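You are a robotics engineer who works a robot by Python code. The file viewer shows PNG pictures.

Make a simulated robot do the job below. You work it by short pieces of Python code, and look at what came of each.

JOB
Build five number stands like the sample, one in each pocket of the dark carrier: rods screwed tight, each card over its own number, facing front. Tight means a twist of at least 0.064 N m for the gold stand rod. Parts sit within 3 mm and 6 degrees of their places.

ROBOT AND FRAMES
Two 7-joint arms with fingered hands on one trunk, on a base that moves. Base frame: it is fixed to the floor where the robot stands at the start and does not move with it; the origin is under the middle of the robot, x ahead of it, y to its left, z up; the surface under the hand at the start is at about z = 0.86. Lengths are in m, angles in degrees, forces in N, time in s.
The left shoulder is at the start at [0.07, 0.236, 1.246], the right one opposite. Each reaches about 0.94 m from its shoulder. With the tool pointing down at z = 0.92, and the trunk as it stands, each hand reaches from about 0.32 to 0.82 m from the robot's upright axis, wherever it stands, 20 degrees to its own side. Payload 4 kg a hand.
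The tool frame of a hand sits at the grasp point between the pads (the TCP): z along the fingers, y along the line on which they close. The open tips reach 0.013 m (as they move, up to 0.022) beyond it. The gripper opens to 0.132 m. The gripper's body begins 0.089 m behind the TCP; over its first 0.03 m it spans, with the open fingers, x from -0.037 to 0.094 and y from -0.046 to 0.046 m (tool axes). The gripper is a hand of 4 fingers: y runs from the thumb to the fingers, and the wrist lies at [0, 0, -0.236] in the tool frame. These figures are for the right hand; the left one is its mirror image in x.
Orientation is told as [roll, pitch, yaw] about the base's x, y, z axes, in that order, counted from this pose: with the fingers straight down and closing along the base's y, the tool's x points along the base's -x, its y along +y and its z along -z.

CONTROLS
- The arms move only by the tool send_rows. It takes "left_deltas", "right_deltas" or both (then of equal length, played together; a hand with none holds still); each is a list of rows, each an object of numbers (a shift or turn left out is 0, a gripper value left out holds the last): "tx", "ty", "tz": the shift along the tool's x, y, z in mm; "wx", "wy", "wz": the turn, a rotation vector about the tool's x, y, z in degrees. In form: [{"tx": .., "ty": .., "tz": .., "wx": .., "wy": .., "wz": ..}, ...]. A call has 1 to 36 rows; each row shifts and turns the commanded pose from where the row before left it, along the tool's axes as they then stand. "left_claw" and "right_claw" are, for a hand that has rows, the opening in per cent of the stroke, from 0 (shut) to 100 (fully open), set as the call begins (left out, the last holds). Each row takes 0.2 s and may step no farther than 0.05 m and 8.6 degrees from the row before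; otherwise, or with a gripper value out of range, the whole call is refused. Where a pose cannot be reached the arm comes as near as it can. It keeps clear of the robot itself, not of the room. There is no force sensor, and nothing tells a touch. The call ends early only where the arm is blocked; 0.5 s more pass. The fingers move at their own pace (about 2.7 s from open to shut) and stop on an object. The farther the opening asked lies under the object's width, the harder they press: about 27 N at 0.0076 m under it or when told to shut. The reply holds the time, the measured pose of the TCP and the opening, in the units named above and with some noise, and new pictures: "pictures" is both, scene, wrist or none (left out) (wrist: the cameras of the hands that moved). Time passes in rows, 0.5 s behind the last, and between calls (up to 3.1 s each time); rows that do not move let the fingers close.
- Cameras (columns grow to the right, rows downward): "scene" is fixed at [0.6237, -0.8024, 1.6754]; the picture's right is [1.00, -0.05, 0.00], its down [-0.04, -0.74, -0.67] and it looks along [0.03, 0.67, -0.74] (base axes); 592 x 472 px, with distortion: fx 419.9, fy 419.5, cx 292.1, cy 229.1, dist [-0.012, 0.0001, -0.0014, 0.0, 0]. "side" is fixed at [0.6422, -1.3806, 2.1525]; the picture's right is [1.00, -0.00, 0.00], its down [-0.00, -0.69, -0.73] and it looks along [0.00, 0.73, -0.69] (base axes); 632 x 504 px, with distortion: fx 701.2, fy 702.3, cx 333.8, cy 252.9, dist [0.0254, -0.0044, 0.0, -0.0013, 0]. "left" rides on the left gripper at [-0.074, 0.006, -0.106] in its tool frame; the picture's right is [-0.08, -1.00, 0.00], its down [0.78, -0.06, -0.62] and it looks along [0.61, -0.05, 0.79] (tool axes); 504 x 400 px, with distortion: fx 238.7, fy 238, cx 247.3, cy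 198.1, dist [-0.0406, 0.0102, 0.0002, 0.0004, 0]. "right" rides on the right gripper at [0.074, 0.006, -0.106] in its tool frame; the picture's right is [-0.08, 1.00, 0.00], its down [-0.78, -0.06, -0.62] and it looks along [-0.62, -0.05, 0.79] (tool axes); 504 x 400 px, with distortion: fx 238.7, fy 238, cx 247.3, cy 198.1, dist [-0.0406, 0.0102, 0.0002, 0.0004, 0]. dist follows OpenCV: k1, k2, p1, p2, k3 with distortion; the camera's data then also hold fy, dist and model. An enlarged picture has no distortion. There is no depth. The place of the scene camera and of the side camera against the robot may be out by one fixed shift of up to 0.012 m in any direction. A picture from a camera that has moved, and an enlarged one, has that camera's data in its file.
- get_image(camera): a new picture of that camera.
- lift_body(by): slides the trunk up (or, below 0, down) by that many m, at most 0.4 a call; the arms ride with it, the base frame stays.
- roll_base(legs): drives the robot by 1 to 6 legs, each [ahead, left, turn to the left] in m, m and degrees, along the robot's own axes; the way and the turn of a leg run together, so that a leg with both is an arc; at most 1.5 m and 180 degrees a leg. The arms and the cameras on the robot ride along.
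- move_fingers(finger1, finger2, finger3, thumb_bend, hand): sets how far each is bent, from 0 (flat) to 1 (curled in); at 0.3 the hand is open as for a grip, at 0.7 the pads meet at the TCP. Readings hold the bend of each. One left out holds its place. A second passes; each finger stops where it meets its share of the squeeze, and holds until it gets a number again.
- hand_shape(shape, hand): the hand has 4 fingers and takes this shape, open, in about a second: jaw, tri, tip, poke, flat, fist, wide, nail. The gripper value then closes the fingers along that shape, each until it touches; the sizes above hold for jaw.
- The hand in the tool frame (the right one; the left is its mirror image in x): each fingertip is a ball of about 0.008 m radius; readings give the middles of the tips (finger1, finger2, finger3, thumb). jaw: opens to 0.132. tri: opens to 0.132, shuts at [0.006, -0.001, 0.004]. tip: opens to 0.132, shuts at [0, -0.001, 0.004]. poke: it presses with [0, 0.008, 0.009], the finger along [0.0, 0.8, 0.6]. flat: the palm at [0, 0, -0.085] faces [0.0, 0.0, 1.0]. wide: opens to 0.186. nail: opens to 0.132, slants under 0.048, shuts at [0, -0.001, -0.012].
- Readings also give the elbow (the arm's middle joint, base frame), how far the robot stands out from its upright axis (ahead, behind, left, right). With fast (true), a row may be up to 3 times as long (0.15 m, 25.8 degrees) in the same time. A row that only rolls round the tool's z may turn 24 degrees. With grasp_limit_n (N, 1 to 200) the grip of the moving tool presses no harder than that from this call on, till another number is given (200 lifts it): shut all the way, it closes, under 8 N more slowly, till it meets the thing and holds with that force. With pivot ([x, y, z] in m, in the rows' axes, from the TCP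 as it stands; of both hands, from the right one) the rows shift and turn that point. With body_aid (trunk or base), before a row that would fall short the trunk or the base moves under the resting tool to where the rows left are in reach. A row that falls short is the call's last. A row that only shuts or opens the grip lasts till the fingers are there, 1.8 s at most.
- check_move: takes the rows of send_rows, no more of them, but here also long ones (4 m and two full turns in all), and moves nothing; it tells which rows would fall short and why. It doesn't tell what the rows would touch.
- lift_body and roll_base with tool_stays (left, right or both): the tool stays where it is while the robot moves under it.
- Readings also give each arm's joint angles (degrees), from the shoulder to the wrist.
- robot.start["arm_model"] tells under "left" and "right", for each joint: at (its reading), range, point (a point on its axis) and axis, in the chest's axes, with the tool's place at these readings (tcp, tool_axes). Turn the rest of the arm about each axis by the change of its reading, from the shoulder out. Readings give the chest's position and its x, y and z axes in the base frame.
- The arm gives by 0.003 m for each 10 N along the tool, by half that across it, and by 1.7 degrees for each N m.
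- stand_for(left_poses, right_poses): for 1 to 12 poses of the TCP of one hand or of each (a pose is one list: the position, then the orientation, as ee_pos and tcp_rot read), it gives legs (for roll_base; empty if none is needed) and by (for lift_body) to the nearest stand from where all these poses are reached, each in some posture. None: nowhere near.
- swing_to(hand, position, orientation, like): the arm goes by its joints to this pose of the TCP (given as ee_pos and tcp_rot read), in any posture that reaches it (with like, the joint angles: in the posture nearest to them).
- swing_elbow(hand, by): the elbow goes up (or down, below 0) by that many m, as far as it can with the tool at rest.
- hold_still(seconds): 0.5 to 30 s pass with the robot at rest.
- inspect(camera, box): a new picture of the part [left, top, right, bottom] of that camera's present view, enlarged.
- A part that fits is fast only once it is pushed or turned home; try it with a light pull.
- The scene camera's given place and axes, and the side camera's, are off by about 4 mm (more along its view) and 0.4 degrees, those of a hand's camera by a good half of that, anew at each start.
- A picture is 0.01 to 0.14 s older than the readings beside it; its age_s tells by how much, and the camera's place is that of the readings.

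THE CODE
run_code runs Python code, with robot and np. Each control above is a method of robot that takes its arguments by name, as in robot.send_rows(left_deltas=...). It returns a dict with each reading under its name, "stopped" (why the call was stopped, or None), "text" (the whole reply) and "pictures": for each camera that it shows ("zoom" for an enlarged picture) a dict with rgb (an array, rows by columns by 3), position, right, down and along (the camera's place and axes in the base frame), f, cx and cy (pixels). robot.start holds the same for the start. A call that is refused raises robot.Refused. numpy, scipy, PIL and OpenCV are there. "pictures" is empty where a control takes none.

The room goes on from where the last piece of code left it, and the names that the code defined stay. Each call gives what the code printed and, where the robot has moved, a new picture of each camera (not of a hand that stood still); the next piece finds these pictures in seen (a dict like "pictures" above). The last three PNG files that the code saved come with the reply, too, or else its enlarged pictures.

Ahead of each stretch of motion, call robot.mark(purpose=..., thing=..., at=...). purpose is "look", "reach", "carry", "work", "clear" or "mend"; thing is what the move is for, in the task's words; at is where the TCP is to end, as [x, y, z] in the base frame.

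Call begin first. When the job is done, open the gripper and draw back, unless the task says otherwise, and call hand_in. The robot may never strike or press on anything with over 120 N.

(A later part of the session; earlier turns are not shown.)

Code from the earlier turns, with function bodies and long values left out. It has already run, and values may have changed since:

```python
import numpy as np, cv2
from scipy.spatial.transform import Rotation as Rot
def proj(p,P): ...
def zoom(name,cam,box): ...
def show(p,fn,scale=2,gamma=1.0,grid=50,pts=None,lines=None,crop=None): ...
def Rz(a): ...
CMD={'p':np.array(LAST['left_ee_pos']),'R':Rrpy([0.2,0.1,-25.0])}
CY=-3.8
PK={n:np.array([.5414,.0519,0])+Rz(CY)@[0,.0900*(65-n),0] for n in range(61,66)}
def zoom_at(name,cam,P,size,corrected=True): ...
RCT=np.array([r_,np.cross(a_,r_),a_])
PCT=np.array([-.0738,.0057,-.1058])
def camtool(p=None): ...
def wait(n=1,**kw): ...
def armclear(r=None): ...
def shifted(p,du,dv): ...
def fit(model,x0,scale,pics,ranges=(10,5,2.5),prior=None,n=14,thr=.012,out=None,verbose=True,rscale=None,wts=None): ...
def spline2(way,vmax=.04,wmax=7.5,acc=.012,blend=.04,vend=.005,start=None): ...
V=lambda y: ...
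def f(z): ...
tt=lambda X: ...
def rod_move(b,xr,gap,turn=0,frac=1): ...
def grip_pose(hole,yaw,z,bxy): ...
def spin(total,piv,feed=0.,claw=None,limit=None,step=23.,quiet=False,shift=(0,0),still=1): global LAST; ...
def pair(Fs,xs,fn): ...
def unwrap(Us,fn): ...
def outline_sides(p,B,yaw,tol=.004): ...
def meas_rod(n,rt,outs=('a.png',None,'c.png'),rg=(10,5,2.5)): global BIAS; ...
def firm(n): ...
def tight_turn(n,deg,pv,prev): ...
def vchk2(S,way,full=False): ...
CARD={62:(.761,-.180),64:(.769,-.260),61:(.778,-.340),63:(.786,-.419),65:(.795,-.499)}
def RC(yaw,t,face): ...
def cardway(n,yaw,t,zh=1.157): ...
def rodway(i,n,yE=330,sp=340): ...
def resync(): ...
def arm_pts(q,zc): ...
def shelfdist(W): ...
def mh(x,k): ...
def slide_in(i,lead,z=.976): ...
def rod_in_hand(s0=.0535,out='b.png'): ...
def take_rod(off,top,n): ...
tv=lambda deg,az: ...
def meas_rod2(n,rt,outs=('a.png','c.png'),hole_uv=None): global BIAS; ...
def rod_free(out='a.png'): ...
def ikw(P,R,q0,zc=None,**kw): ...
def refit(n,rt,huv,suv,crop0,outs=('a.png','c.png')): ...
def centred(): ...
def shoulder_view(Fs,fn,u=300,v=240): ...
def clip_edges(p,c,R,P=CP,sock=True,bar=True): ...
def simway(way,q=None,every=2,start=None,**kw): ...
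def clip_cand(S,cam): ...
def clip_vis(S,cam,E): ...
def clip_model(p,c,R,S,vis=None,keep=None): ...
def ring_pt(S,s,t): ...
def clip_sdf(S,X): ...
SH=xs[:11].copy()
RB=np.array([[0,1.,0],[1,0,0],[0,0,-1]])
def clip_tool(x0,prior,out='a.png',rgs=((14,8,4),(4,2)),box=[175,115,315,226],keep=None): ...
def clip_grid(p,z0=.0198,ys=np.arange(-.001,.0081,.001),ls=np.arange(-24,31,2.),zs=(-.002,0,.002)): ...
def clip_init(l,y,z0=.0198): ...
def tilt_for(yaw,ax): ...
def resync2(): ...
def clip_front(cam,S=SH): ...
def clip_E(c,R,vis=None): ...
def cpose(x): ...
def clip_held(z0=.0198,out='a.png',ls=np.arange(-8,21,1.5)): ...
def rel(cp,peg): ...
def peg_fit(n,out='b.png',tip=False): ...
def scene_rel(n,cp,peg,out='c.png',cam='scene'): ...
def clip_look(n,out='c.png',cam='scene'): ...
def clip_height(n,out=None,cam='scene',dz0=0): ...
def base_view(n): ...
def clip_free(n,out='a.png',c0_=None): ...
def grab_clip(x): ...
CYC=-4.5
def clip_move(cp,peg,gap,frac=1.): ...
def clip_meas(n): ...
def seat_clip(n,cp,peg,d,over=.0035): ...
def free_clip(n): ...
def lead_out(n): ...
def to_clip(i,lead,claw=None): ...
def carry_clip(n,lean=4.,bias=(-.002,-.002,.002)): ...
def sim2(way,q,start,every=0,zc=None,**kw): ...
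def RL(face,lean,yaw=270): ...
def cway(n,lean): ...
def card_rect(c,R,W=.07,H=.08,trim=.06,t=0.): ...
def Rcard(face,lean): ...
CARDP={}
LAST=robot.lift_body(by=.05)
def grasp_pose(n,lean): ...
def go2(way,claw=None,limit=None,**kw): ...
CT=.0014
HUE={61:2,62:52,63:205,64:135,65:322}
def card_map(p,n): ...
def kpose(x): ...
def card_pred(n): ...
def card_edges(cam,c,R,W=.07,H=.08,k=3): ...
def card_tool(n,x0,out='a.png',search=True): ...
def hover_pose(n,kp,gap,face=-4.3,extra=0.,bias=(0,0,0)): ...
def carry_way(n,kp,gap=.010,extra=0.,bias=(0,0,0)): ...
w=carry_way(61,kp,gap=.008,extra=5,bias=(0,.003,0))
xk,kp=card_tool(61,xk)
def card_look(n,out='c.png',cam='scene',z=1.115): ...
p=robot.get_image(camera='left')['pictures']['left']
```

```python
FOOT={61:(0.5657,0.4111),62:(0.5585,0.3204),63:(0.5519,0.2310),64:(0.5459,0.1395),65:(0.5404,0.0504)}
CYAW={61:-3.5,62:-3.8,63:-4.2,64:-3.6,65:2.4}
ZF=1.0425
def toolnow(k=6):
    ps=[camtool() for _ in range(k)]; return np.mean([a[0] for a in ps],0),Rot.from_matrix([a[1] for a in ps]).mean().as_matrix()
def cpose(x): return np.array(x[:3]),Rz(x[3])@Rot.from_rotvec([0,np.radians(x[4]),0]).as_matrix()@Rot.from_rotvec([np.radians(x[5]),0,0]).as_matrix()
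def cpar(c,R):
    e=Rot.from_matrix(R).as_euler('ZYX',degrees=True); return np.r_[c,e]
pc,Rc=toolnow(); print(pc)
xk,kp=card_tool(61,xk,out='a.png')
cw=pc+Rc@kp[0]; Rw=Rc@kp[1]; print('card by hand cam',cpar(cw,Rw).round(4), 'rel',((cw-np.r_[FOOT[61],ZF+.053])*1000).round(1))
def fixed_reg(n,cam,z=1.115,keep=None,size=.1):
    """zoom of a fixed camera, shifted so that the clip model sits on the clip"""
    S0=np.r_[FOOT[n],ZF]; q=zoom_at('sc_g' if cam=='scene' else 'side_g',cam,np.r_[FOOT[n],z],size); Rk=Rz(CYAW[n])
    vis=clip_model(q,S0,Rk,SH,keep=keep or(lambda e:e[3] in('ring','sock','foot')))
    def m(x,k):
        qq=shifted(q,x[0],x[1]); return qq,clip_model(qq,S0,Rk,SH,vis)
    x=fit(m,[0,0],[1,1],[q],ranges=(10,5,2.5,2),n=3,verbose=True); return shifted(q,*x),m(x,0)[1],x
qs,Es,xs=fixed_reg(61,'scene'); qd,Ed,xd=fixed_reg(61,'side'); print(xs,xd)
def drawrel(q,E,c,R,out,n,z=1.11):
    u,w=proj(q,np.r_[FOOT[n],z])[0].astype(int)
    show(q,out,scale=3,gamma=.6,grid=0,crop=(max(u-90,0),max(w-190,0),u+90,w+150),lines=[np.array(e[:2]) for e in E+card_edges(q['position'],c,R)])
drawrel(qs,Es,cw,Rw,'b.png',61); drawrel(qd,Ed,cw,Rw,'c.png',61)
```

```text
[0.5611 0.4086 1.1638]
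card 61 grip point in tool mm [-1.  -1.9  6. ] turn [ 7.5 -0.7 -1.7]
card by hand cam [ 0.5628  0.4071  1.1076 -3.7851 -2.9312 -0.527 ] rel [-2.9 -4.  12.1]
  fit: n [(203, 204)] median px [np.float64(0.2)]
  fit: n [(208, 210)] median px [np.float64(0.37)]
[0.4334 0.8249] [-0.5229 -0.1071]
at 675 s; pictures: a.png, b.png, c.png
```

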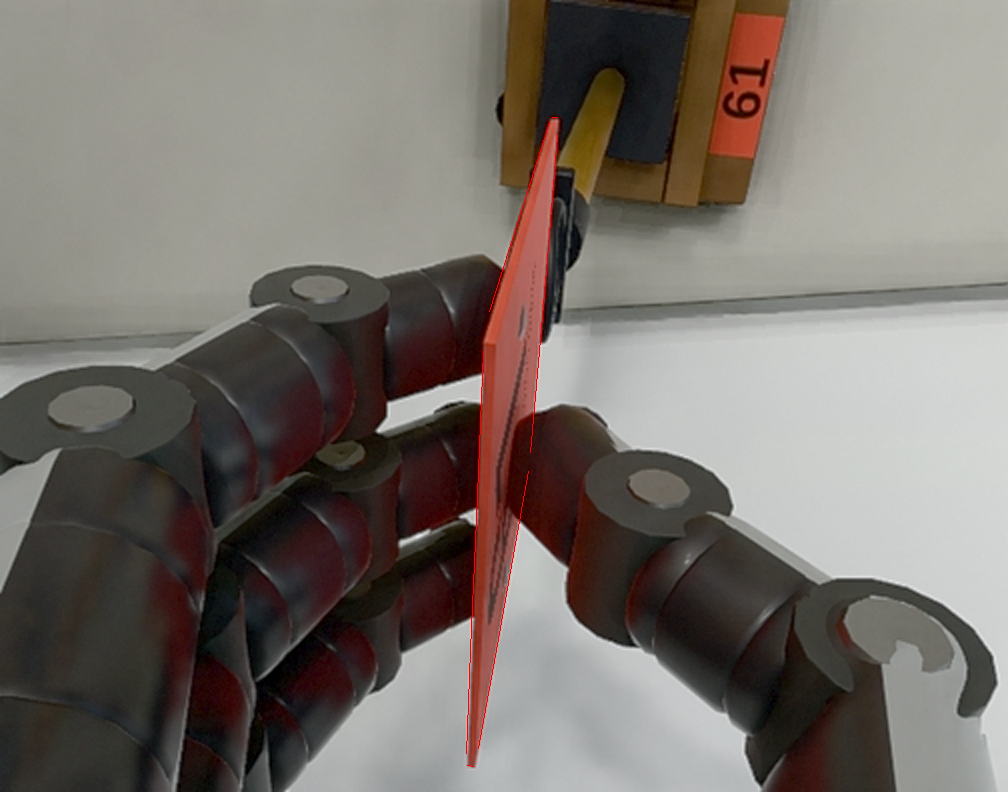

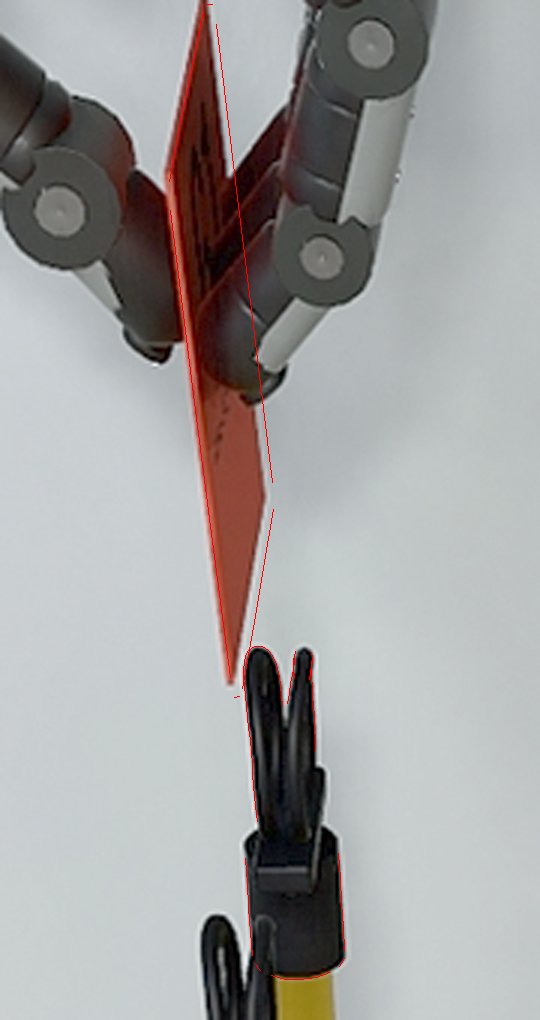

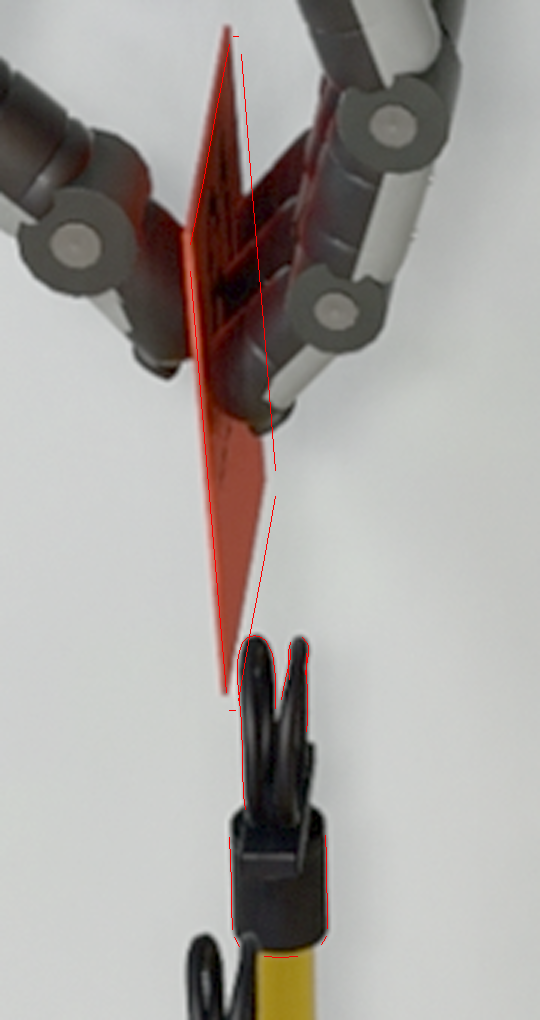

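```python
def hid_by_card(cam,P,c,R,m=.0012):
    o=R.T@(np.array(cam)-c); q=R.T@(P-c)
    for t in(-CT/2-m,0,CT/2+m):
        s=(t-o[0])/(q[0]-o[0])
        if 0<s<1.02:
            h=o+(q-o)*s
            if abs(h[1])<.035+m and -m<h[2]<.08+m: return True
    return False
def moved(p,d):
    q=dict(p); q['position']=np.array(p['position'])+d; return q
def card_rel(n,kp,out=True,cyaw=None,rg0=(9,5,3),verbose=True,x0=None):
    """card pose against its clip from the two fixed cameras and the hand camera"""
    S0=np.r_[FOOT[n],ZF]; Rk=Rz(CYAW[n] if cyaw is None else cyaw); pc,Rc=toolnow()
    ph=zoom('lk','left',[120,30,380,236]); ph=dict(ph); ph['position']=pc+Rc@PCT; ph['right'],ph['down'],ph['along']=(Rc@RCT.T).T
    xh=cpar(pc+Rc@kp[0],Rc@kp[1]); c,R=cpose(xh); Q=[]; EE=[]
    for cam in('scene','side'):
        q=zoom_at('sc_g' if cam=='scene' else 'side_g',cam,np.r_[FOOT[n],c[2]+.005],.1)
        vis=clip_model(q,S0,Rk,SH,keep=lambda e:e[3] in('ring','sock','foot') and not hid_by_card(q['position'],S0+Rk@(e[0]+e[1])/2,c,R,.0005))
        def m(x,k):
            qq=shifted(q,x[0],x[1]); return qq,clip_model(qq,S0,Rk,SH,vis)
        s=fit(m,[0,0],[1,1],[q],ranges=(10,5,2.5,2),n=3,verbose=False); Q.append(shifted(q,*s)); EE.append(m(s,0)[1])
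    M=[card_map(q,n) for q in Q]
    def m2(x,k): return M[k],card_edges(M[k]['position'],*cpose(x))
    x=xh.copy() if x0 is None else np.array(x0)
    x=fit(m2,x,[.001]*3+[1]*3,M,ranges=rg0+(2,),n=6,thr=.03,prior=(.004,.0004,.004,2,2,.4),verbose=verbose)
    d=x[:3]-xh[:3]; c,R=cpose(x); ph=moved(ph,d)      # the hand camera rides with the card
    keep=lambda e:not hid_by_card(ph['position'],S0+Rk@(e[0]+e[1])/2,c,R)
    vis=clip_model(ph,S0,Rk,SH,keep=keep); el=np.array([0,1,-np.tan(np.radians(27))])   # the way that the fixed cameras cannot see
    def m3(y,k):
        p=moved(ph,el*y[1]+[y[0],0,0]); return p,clip_model(p,S0,Rk,SH,vis)
    y=fit(m3,[0,0],[.001,.001],[ph],ranges=(8,4,2),n=3,prior=(.0007,.01),verbose=verbose)
    x[:3]+=el*y[1]; rel=Rk.T@(x[:3]-S0-[0,0,.053])
    print('card',n,'bottom middle vs ring top (across, along, up) mm',(rel*1000).round(1),'yaw,lean,roll',x[3:].round(1),'| hand cam x miss',round(y[0]*1000,1),'| vs hand-cam world',((x[:3]-xh[:3])*1000).round(1))
    if out:
        drawrel(Q[0],EE[0],*cpose(x),'b.png',n,z=c[2]); p3,E3=m3(y,0); u,w=proj(p3,S0+[0,0,.04])[0].astype(int)
        show(p3,'a.png',scale=5,gamma=.5,grid=0,crop=(max(u-80,0),max(w-90,0),u+80,w+90),lines=[np.array(e[:2]) for e in E3])
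    return x,rel
xc,rel=card_rel(61,kp)
```

```text
fit: n [(80, 96), (89, 96)] median px [np.float64(0.38), np.float64(0.34)]
  fit: n [(63, 63)] median px [np.float64(0.21)]
card 61 bottom middle vs ring top (across, along, up) mm [-4.  -3.1 13.5] yaw,lean,roll [-3.6 -2.9 -0.8] | hand cam x miss -0.4 | vs hand-cam world [-1.3  1.1  1.4]
at 675 s; pictures: b.png, a.png
```

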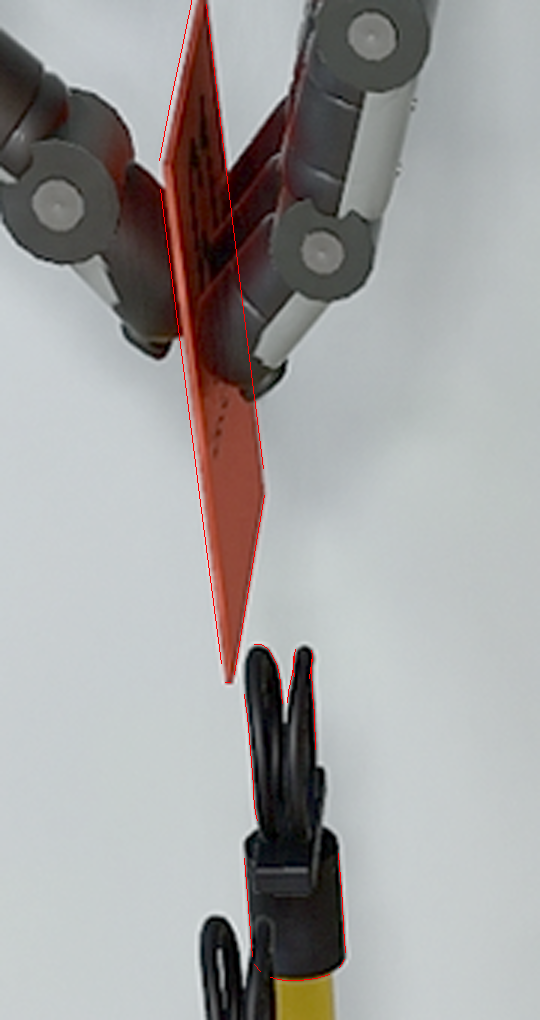

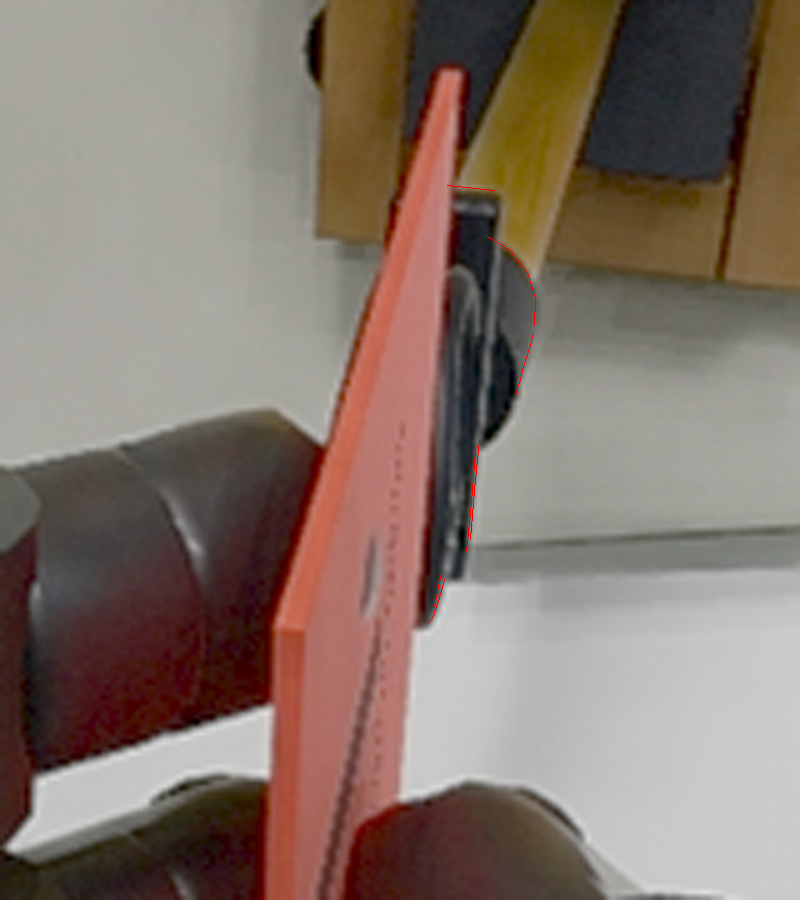

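```python
def card_goal(n,xc,up,yaw=None,lean=0.,roll=0.,across=0.,along=0.):
    """commanded pose that takes the card from its measured pose xc to this pose against the clip"""
    c,R=cpose(xc); Rk=Rz(CYAW[n]); cg=np.r_[FOOT[n],ZF+.053]+Rk@[across,along,up]; Rg=cpose([0,0,0,CYAW[n] if yaw is None else yaw,lean,roll])[1]
    dR=Rg@R.T; arm=-(R@kp[1].T)@kp[0]      # from the card's bottom middle to the TCP
    return CMD['p']+(cg-c)+(dR@arm-arm),dR@CMD['R']
G=card_goal(61,xc,.003,yaw=-3.9,lean=-.7); print(G[0]-CMD['p'])
print(sim2([G,(G[0]-[0,0,.032],G[1])],LAST['left_joint angles'],None))
robot.mark(purpose='carry',thing='card 61',at=[float(v) for v in G[0]-[0,0,.031]])
go2([G],vend=.003,acc=.005); armclear()
xc,rel=card_rel(61,kp)
```

```text
[ 0.0064  0.002  -0.0104]
(array([ 57.6539, 119.62  , -98.6025,  65.5418, -52.1855,  31.4523,  66.1152]), (np.float64(0.103), array([0.57, 0.41, 1.15])), np.float64(0.0), 4)
t 675.9 pos [0.5673 0.4123 1.1516] rot [8.3, 1.0, -95.4] err mm [-0.6  1.6  1.4] deg [ 0.02 -0.18  0.17] gap 0.0001 
  q [54.1, 121.9, -93.4, 66.0, -55.2, 33.3, 65.0] elbow [0.3429, 0.1858, 1.5437] chest z 1.4514 stopped None
  elbow [0.341 0.188 1.541] j5 [0.535 0.373 1.452] axis to shelf 0.102
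  fit: n [(89, 96), (87, 96)] median px [np.float64(0.33), np.float64(0.81)]
  fit: n [(76, 78)] median px [np.float64(0.28)]
card 61 bottom middle vs ring top (across, along, up) mm [ 0.2 -0.5  1.7] yaw,lean,roll [-2.5 -1.   0.1] | hand cam x miss -0.0 | vs hand-cam world [-0.7 -0.3  1.5]
at 676 s; pictures: scene, left, side, b.png, a.png
```

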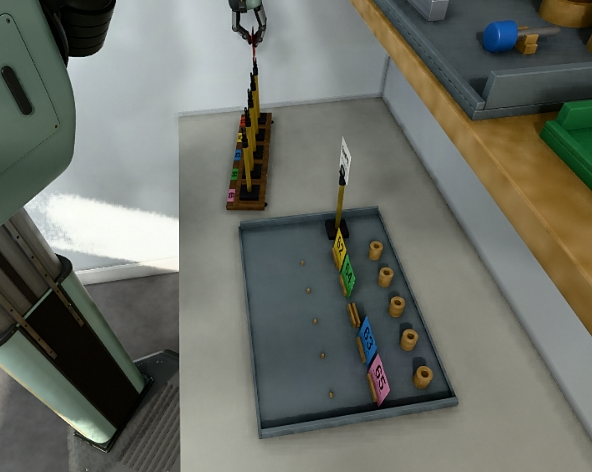

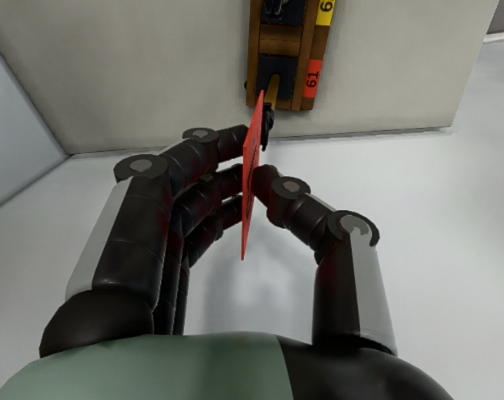

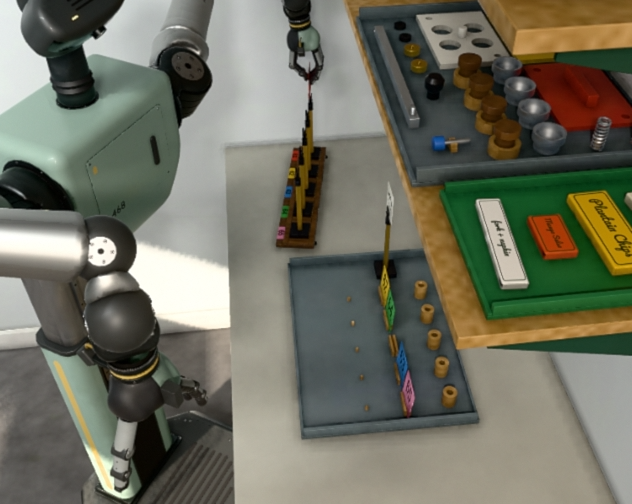

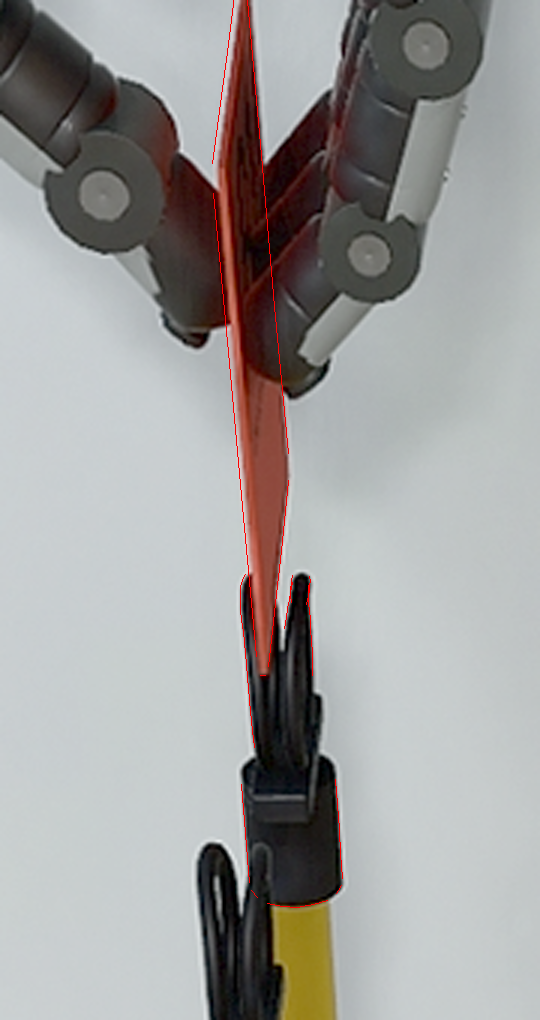

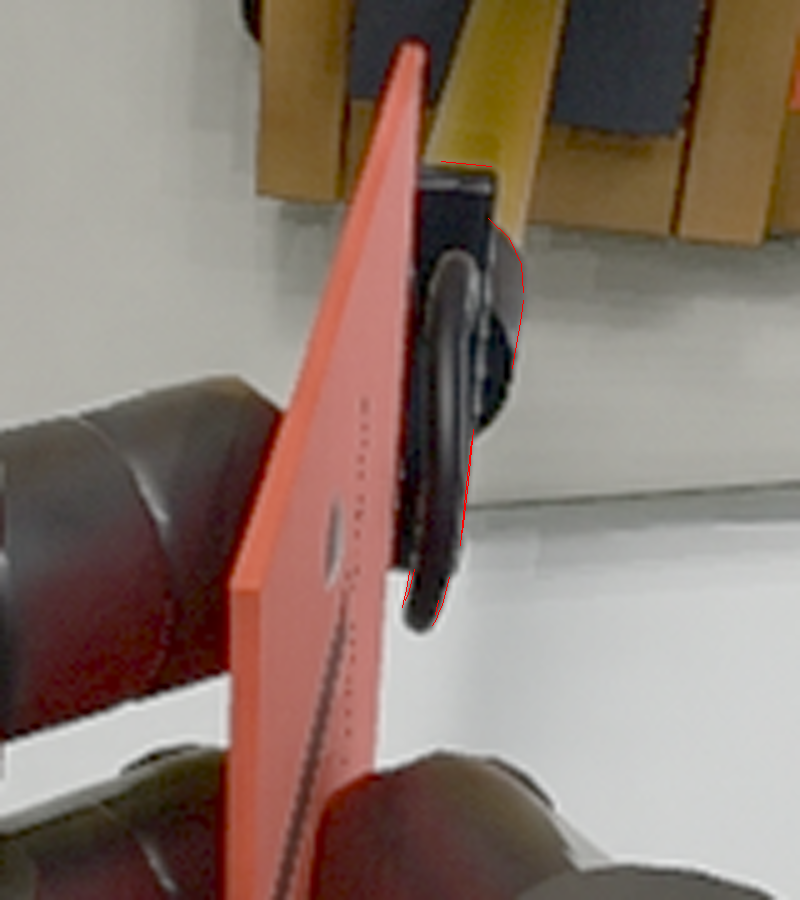

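```python
G=(CMD['p']+[-.0001,.0005,-(.0282+.0017+.001)],CMD['R'])
robot.mark(purpose='work',thing='card 61 into its clip',at=[float(v) for v in G[0]])
go2([G],vmax=.007,vend=.002,acc=.003); armclear()
xk,kp=card_tool(61,xk,out='c.png')
xc,rel=card_rel(61,kp)
```

```text
t 677.6 pos [0.5672 0.4134 1.1223] rot [8.3, 1.1, -95.4] err mm [-0.6  2.2  3. ] deg [ 0.12 -0.19  0.17] gap 0.0001 
  q [57.6, 119.7, -98.6, 64.8, -52.1, 32.1, 65.8] elbow [0.3477, 0.19, 1.5259] chest z 1.452 stopped None
  elbow [0.345 0.19  1.525] j5 [0.534 0.374 1.424] axis to shelf 0.12
card 61 grip point in tool mm [-0.5 -1.8  5.6] turn [ 8.5 -1.  -2.8]
  fit: n [(81, 96), (81, 96)] median px [np.float64(0.3), np.float64(0.49)]
  fit: n [(49, 54)] median px [np.float64(0.39)]
card 61 bottom middle vs ring top (across, along, up) mm [ -1.    0.8 -27.9] yaw,lean,roll [-2.8  0.3  0.1] | hand cam x miss 0.6 | vs hand-cam world [-0.4 -0.5  1.1]
at 678 s; pictures: scene, left, side, c.png, b.png, a.png
```

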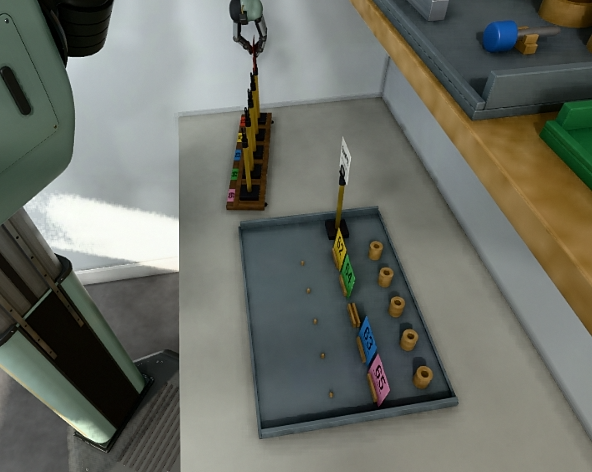

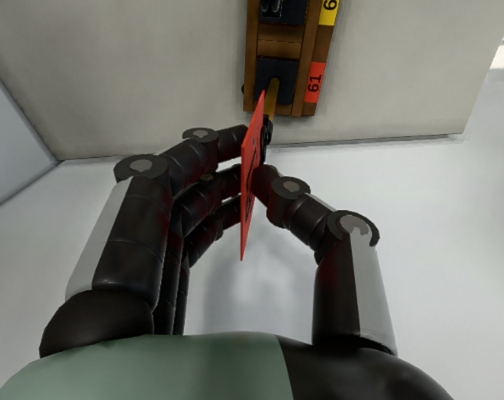

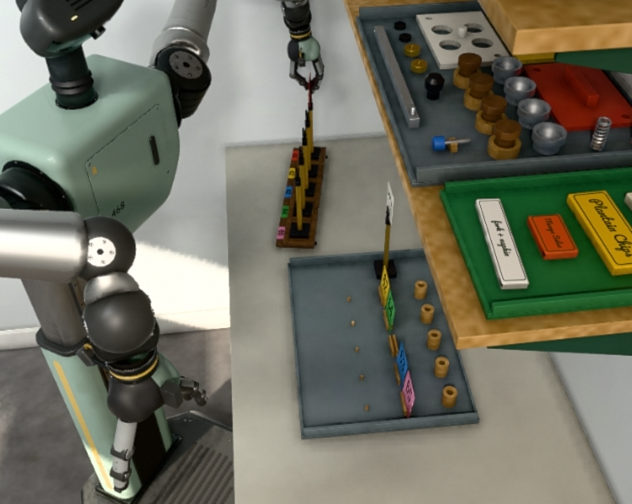

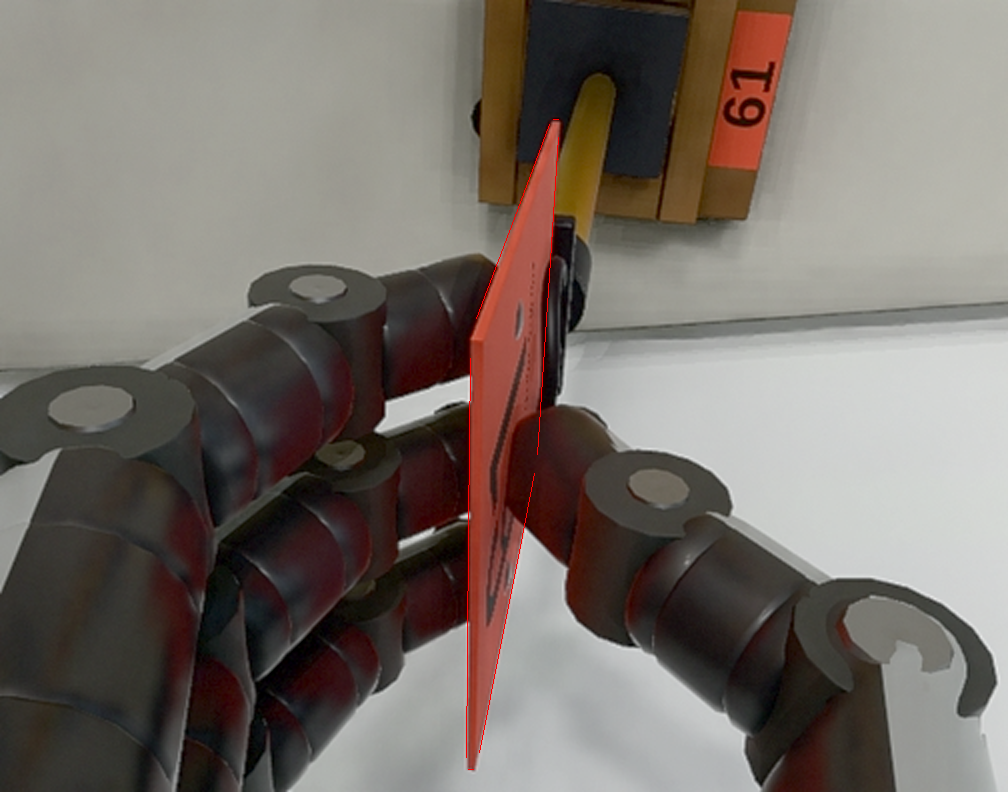

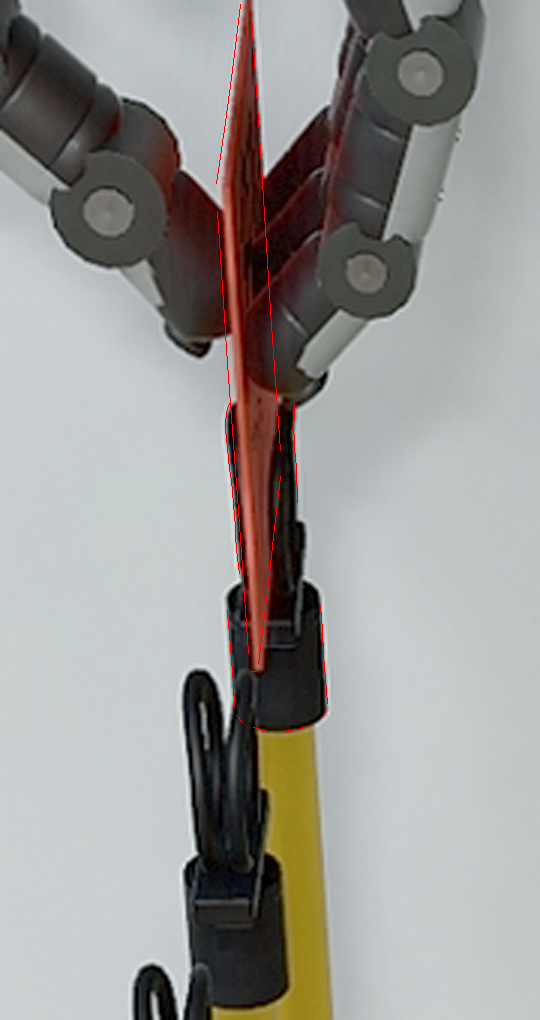

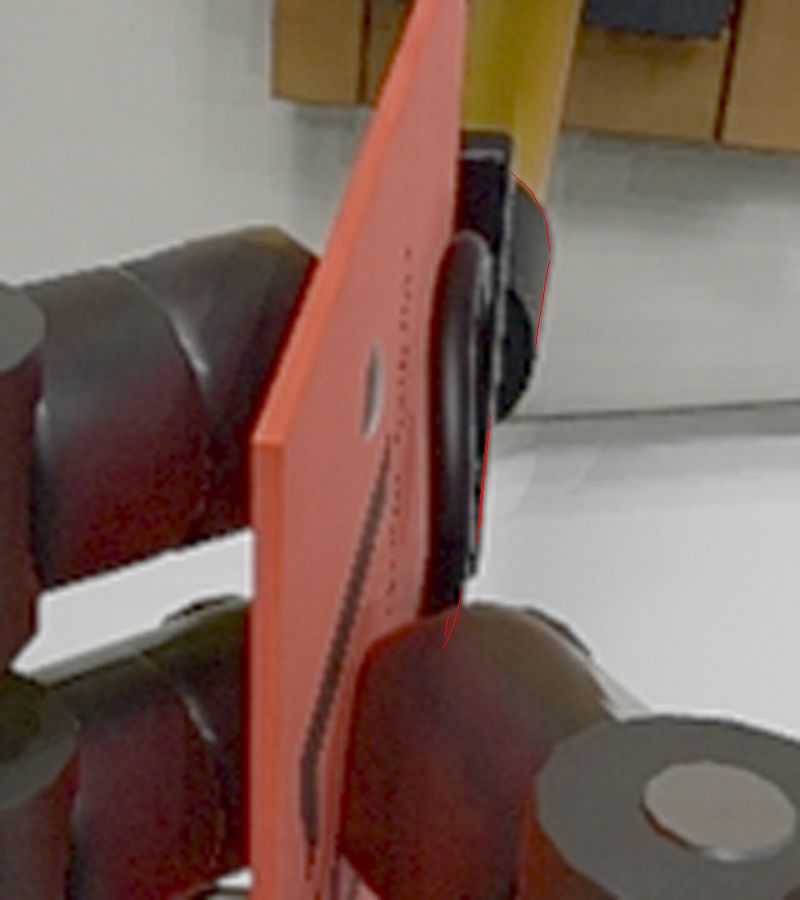

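```python
robot.mark(purpose='clear',thing='card 61',at=[float(v) for v in CMD['p']])
wait(1,claw=30)
def card_free(n,out=True):
    """a standing card against its clip, with the hand camera near"""
    pc,Rc=toolnow(); Rk=Rz(CYAW[n]); c=np.r_[FOOT[n],ZF+.0248]-[-.0005,0,.001]
    x0=np.r_[Rc.T@(c+[0,0,.05]-pc),np.degrees(Rot.from_matrix(Rc.T@Rk@RB.T).as_rotvec())]
    x,k=card_tool(n,x0,out='c.png' if out else None); print('  by hand camera',cpar(pc+Rc@k[0],Rc@k[1]).round(4))
    return card_rel(n,k,out=out)
xc,rel=card_free(61)
```

```text
t 679.3 pos [0.5672 0.4127 1.1213] rot [8.3, 1.1, -95.4] err mm [-0.6  1.5  2. ] deg [ 0.12 -0.19  0.17] gap 0.0399 
  q [57.8, 119.8, -98.9, 65.1, -52.0, 31.9, 65.9] elbow [0.3451, 0.189, 1.5265] chest z 1.4498 stopped None
card 61 grip point in tool mm [-0.4  0.5  3.7] turn [10.3 -1.1 -2.3]
  by hand camera [ 0.5666  0.4115  1.0669 -3.0838  2.052  -0.1777]
  fit: n [(84, 96), (85, 96)] median px [np.float64(0.19), np.float64(0.45)]
  fit: n [(66, 66)] median px [np.float64(0.11)]
card 61 bottom middle vs ring top (across, along, up) mm [ -0.6   0.7 -27.7] yaw,lean,roll [-3.3  2.2  0.1] | hand cam x miss 0.4 | vs hand-cam world [-1.4  0.4  0.8]
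at 679 s; pictures: scene, left, side, c.png, b.png, a.png
```

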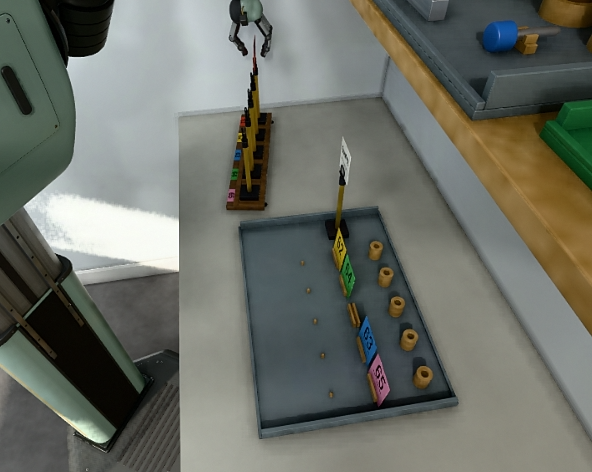

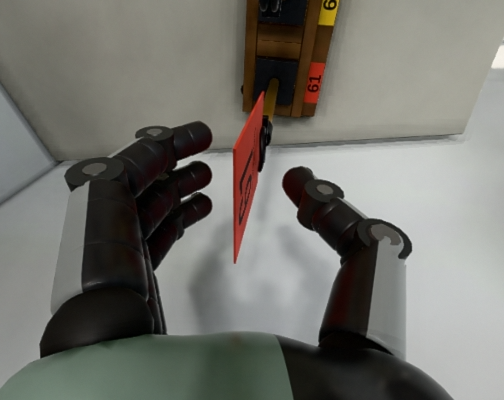

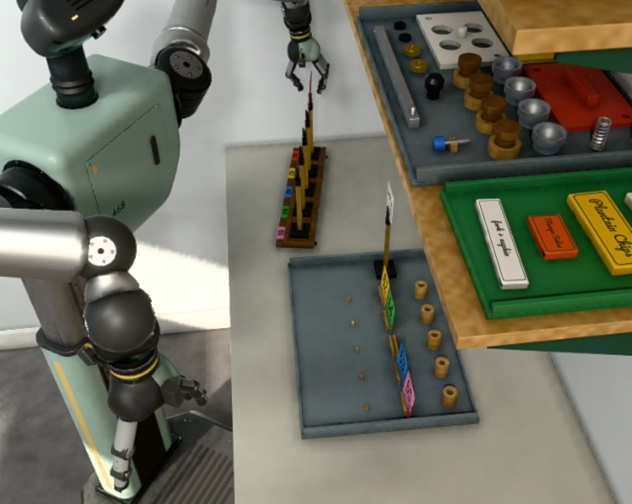

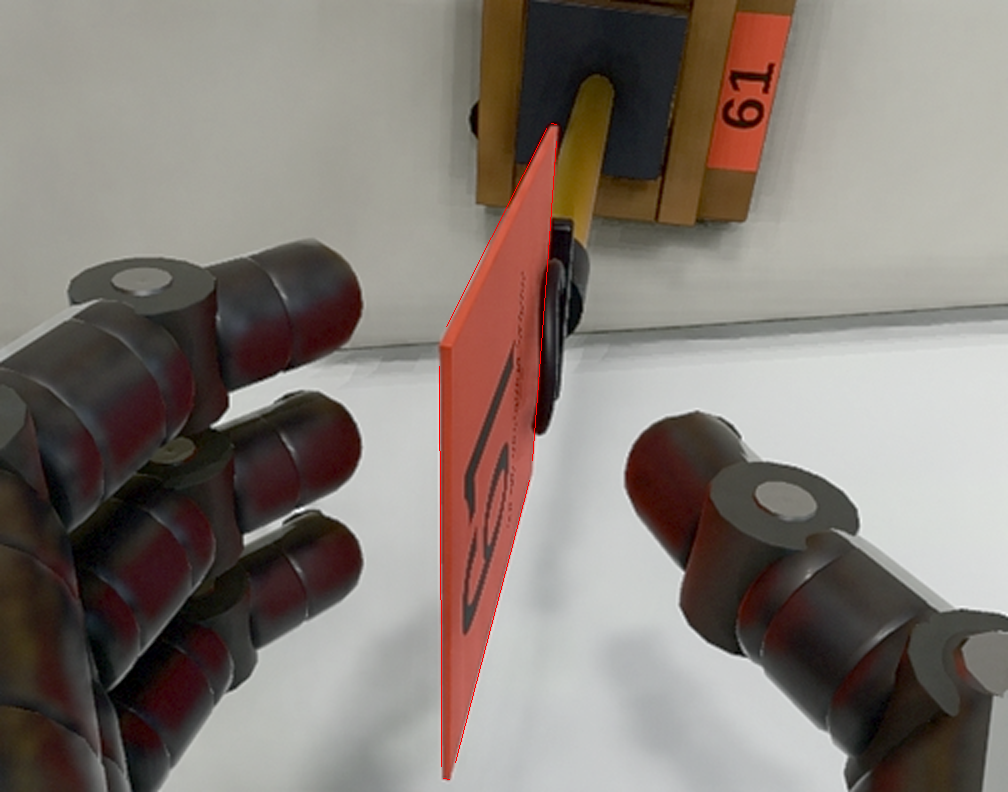

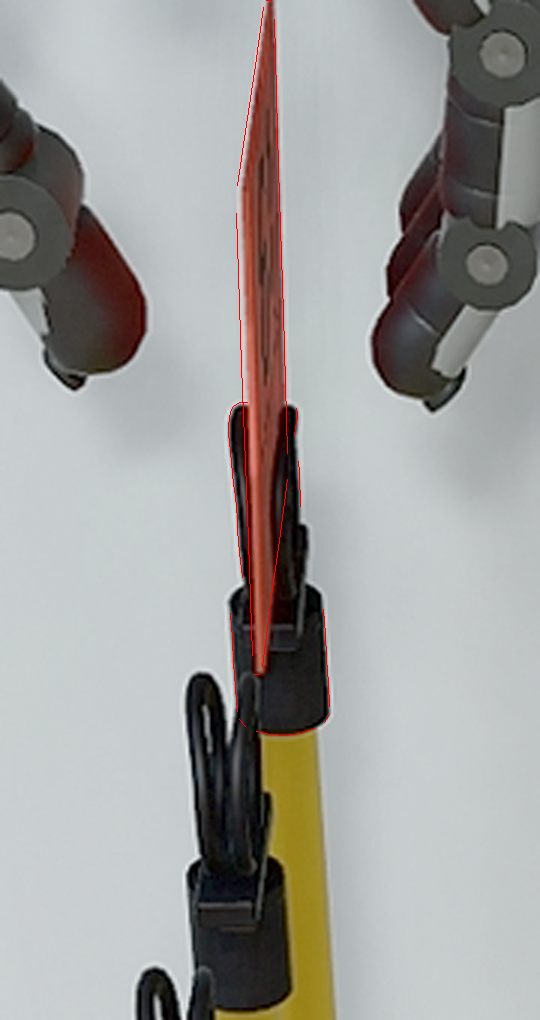

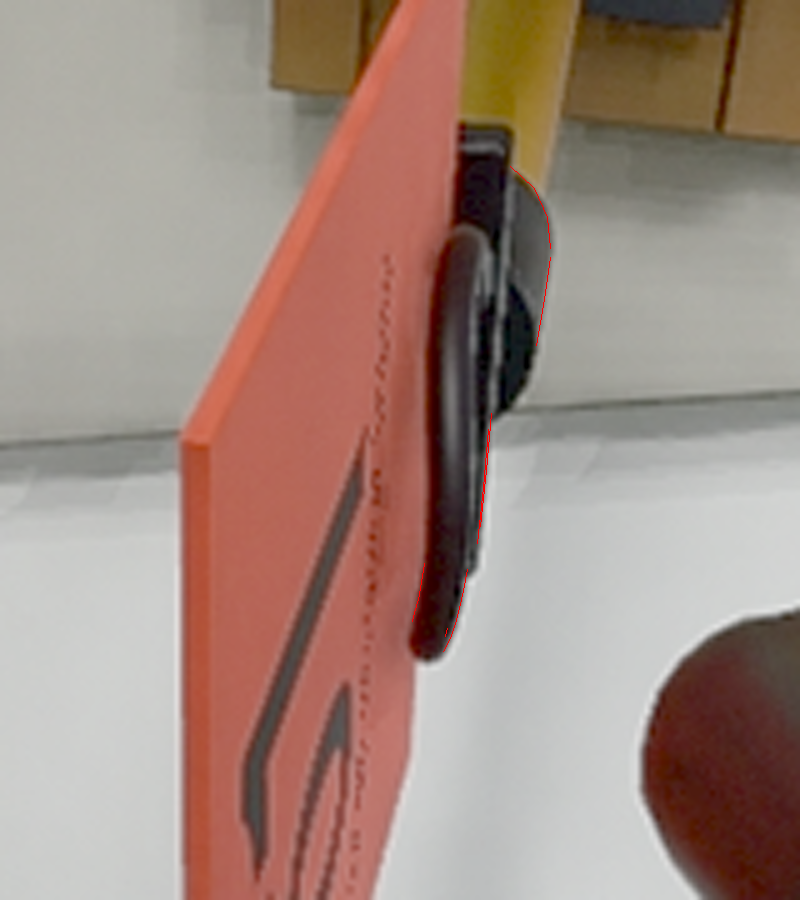

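```python
SAMP=np.array([np.r_[.766,-.089,0]+Rz(6)@[0,y,z] for y in np.linspace(-.035,.035,8) for z in np.linspace(1.04,1.15,8)])
def cardpts(n): return np.array([np.r_[FOOT[n],ZF]+Rz(-4)@[0,y,z] for y in np.linspace(-.035,.035,8) for z in np.linspace(.025,.105,9)])
def clippts(n): return np.array([np.r_[FOOT[n],ZF]+Rz(-4)@[0,y,z] for y in(-.015,0,.015) for z in np.linspace(-.1,.053,12)])
def boxd(P,R,pts,lo,hi):
    L=(pts-P)@R; return np.linalg.norm(np.maximum(np.maximum(np.array(lo)-L,L-np.array(hi)),0),axis=1).min()
def handd(P,R,pts,gap=.04):
    return min(boxd(P,R,pts,[-.034,-.06,-.1],[.034,.06,-.03]),boxd(P,R,pts,[-.034,-gap/2-.025,-.03],[.034,gap/2+.025,.016]),boxd(P,R,pts,[-.10,-.046,-.14],[.04,.046,-.089]),boxd(P,R,pts,[-.045,-.045,-.28],[.045,.045,-.14]))
def clearance(way,obst,start=None,kp=None,gap=.04,skip=0,**kw):
    poses=spline2(way,start=start,**kw)[skip:]; out={}
    for k,pts in obst.items():
        d=[(handd(P,R,pts,gap),i) for i,(P,R) in enumerate(poses)]; m=min(d); out[k]=(round(m[0]*1000),poses[m[1]][0].round(2))
        if kp is not None:
            d=[(boxd(P+R@kp[0],R@kp[1],pts,[-.001,-.035,0],[.001,.035,.08]),i) for i,(P,R) in enumerate(poses)]; m=min(d); out[k]+=('card',round(m[0]*1000),poses[m[1]][0].round(2))
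    for k,v in out.items(): print('  ',k,v)
P=CMD['p'].copy(); R=CMD['R']; g,Rg=grasp_pose(62,6); print(g)
way=[(P+[-.004,-.075,.024],R),([.548,.09,1.15],RL(-5,5)),([.585,-.025,1.12],RL(-14,2)),([.64,-.14,1.04],V(252)),(g+[-.03,-.004,.085],RL(0,6)),(g+[0,0,.035],Rg),(g,Rg)]
print(sim2(way,LAST['left_joint angles'],None,every=3))
clearance(way,{'sample':SAMP,'c62':clippts(62),'c65':clippts(65),'c64':clippts(64)})
```

```text
[ 0.7574 -0.1792  0.9204]
   [0.567 0.4   1.123] elbow [0.34 0.19 1.53] 0.118 [ 58. 121. -97.  69. -53.  30.  67.] 0.0
   [0.562 0.305 1.144] elbow [0.28 0.18 1.55] 0.123 [ 60. 132. -90.  95. -58.  18.  79.] 0.0
   [0.554 0.187 1.147] elbow [0.25 0.17 1.56] 0.137 [ 63. 136. -85. 119. -62.   9.  96.] 0.0
   [0.555 0.071 1.144] elbow [0.29 0.18 1.55] 0.139 [ 62. 130. -79. 136. -66.   3. 117.] 0.0
   [ 0.591 -0.036  1.111] elbow [0.42 0.18 1.5 ] 0.117 [ 58. 107. -72. 139. -74.  -4. 133.] 0.0
   [ 0.636 -0.126  1.05 ] elbow [0.53 0.13 1.42] 0.139 [ 55.  83. -72. 128. -80. -13. 142.] 0.0
   [ 0.726 -0.179  1.   ] elbow [0.58 0.07 1.37] 0.158 [ 55.  67. -73. 109. -77. -22. 152.] 0.0
   [ 0.757 -0.179  0.925] elbow [0.59 0.05 1.33] 0.186 [ 50.  61. -75.  94. -67. -24. 147.] 0.0
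   [ 0.757 -0.179  0.92 ] elbow [0.59 0.05 1.33] 0.188 [ 50.  61. -75.  93. -66. -24. 146.] 0.0
(array([ 50.0848,  60.8164, -75.4272,  93.3554, -66.1705, -24.4435, 146.2853]), (np.float64(0.117), array([ 0.59, -0.04,  1.11])), np.float64(0.0), 23)
   sample (9, array([ 0.76, -0.18,  0.93]))
   c62 (20, array([0.57, 0.38, 1.13]))
   c65 (12, array([ 0.58, -0.  ,  1.13]))
   c64 (35, array([0.55, 0.19, 1.15]))
at 679 s; pictures: none, as the robot has not moved
```

```python
def RLR(face,lean,roll): return Rz(face)@Rot.from_rotvec([0,-np.radians(lean),0]).as_matrix()@Rot.from_rotvec([np.radians(roll),0,0]).as_matrix()@V(270)
def grasp_pose2(n,lean,roll=0):
    x=CARDP[n]; Pp=x[:3]+Rcard(x[3],x[4])@[0,0,.05]; R=RLR(x[3],lean,roll); return Pp-R@[0,.0025,.0055],R
g,Rg=grasp_pose2(62,5,5)
way=[(P+[-.004,-.075,.025],R),([.548,.09,1.152],RL(-5,5)),([.582,-.03,1.128],RL(-14,2)),([.64,-.145,1.045],V(252)),(g+[-.03,-.008,.08],RLR(0,5,5)),(g+[0,0,.035],Rg),(g,Rg)]
print(sim2(way,LAST['left_joint angles'],None,every=4))
clearance(way,{'sample':SAMP,'c62':clippts(62),'c65':clippts(65),'c64':clippts(64)})
for p_,R_ in spline2(way)[-8:]: print(p_.round(3))
```

```text
[0.567 0.4   1.123] elbow [0.34 0.19 1.53] 0.118 [ 58. 121. -97.  69. -53.  30.  67.] 0.0
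   [0.559 0.265 1.147] elbow [0.27 0.18 1.56] 0.128 [ 61. 134. -88. 104. -59.  15.  84.] 0.0
   [0.55  0.107 1.151] elbow [0.26 0.18 1.56] 0.143 [ 63. 135. -81. 132. -65.   5. 111.] 0.0
   [ 0.588 -0.041  1.118] elbow [0.42 0.18 1.5 ] 0.116 [ 58. 107. -69. 140. -75.  -3. 135.] 0.0
   [ 0.66  -0.154  1.036] elbow [0.56 0.1  1.39] 0.145 [ 55.  75. -71. 122. -83. -17. 147.] 0.0001
   [ 0.757 -0.18   0.942] elbow [0.6  0.03 1.34] 0.177 [ 56.  58. -78.  93. -75. -25. 152.] 0.0
   [ 0.758 -0.18   0.92 ] elbow [0.6  0.02 1.33] 0.185 [ 54.  57. -79.  90. -72. -26. 150.] 0.0
(array([ 54.162 ,  56.7431, -78.97  ,  90.1659, -72.0913, -25.5913, 150.2166]), (np.float64(0.116), array([ 0.59, -0.04,  1.12])), np.float64(0.0001), 23)
   sample (22, array([ 0.76, -0.18,  0.93]))
   c62 (20, array([0.57, 0.38, 1.13]))
   c65 (19, array([ 0.58, -0.01,  1.13]))
   c64 (37, array([0.55, 0.19, 1.15]))
[ 0.635 -0.13   1.055]
[ 0.66  -0.154  1.036]
[ 0.692 -0.17   1.019]
[ 0.723 -0.183  0.999]
[ 0.748 -0.182  0.969]
[ 0.757 -0.18   0.942]
[ 0.758 -0.18   0.925]
[ 0.758 -0.18   0.92 ]
at 679 s; pictures: none, as the robot has not moved
```

```python
way=[(P+[-.004,-.075,.025],R),([.548,.09,1.152],RL(-5,5)),([.582,-.03,1.128],RL(-14,2)),([.64,-.145,1.045],V(252)),(g+[-.012,-.008,.085],RLR(2,5,5)),(g+[.002,0,.04],Rg),(g,Rg)]
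clearance(way,{'sample':SAMP})
robot.mark(purpose='reach',thing='card 62',at=[float(v) for v in g])
go2(way,claw=32); armclear()
x0=card_pred(62); print('pred',(x0[:3]*1000).round(1),x0[3:].round(1))
xk,kp=card_tool(62,x0)
```

```text
sample (21, array([ 0.7 , -0.17,  1.02]))
t 684.8 pos [ 0.7586 -0.1766  0.9204] rot [5.1, 5.0, -83.6] err mm [ 1.   3.1 -0. ] deg [ 0.03 -0.08 -0.05] gap 0.0428 
  q [62.6, 58.0, -91.3, 91.9, -67.5, -21.9, 152.8] elbow [0.6125, 0.0203, 1.3529] chest z 1.4519 stopped None
  elbow [0.614 0.022 1.354] j5 [ 0.757 -0.188  1.234] axis to shelf 0.159
pred [-1.7  1.7  5.7] [10.7 -5.   0.6]
card 62 grip point in tool mm [-2.1  1.5  6. ] turn [10.6 -5.3  0.6]
at 685 s; pictures: scene, left, side, a.png
```

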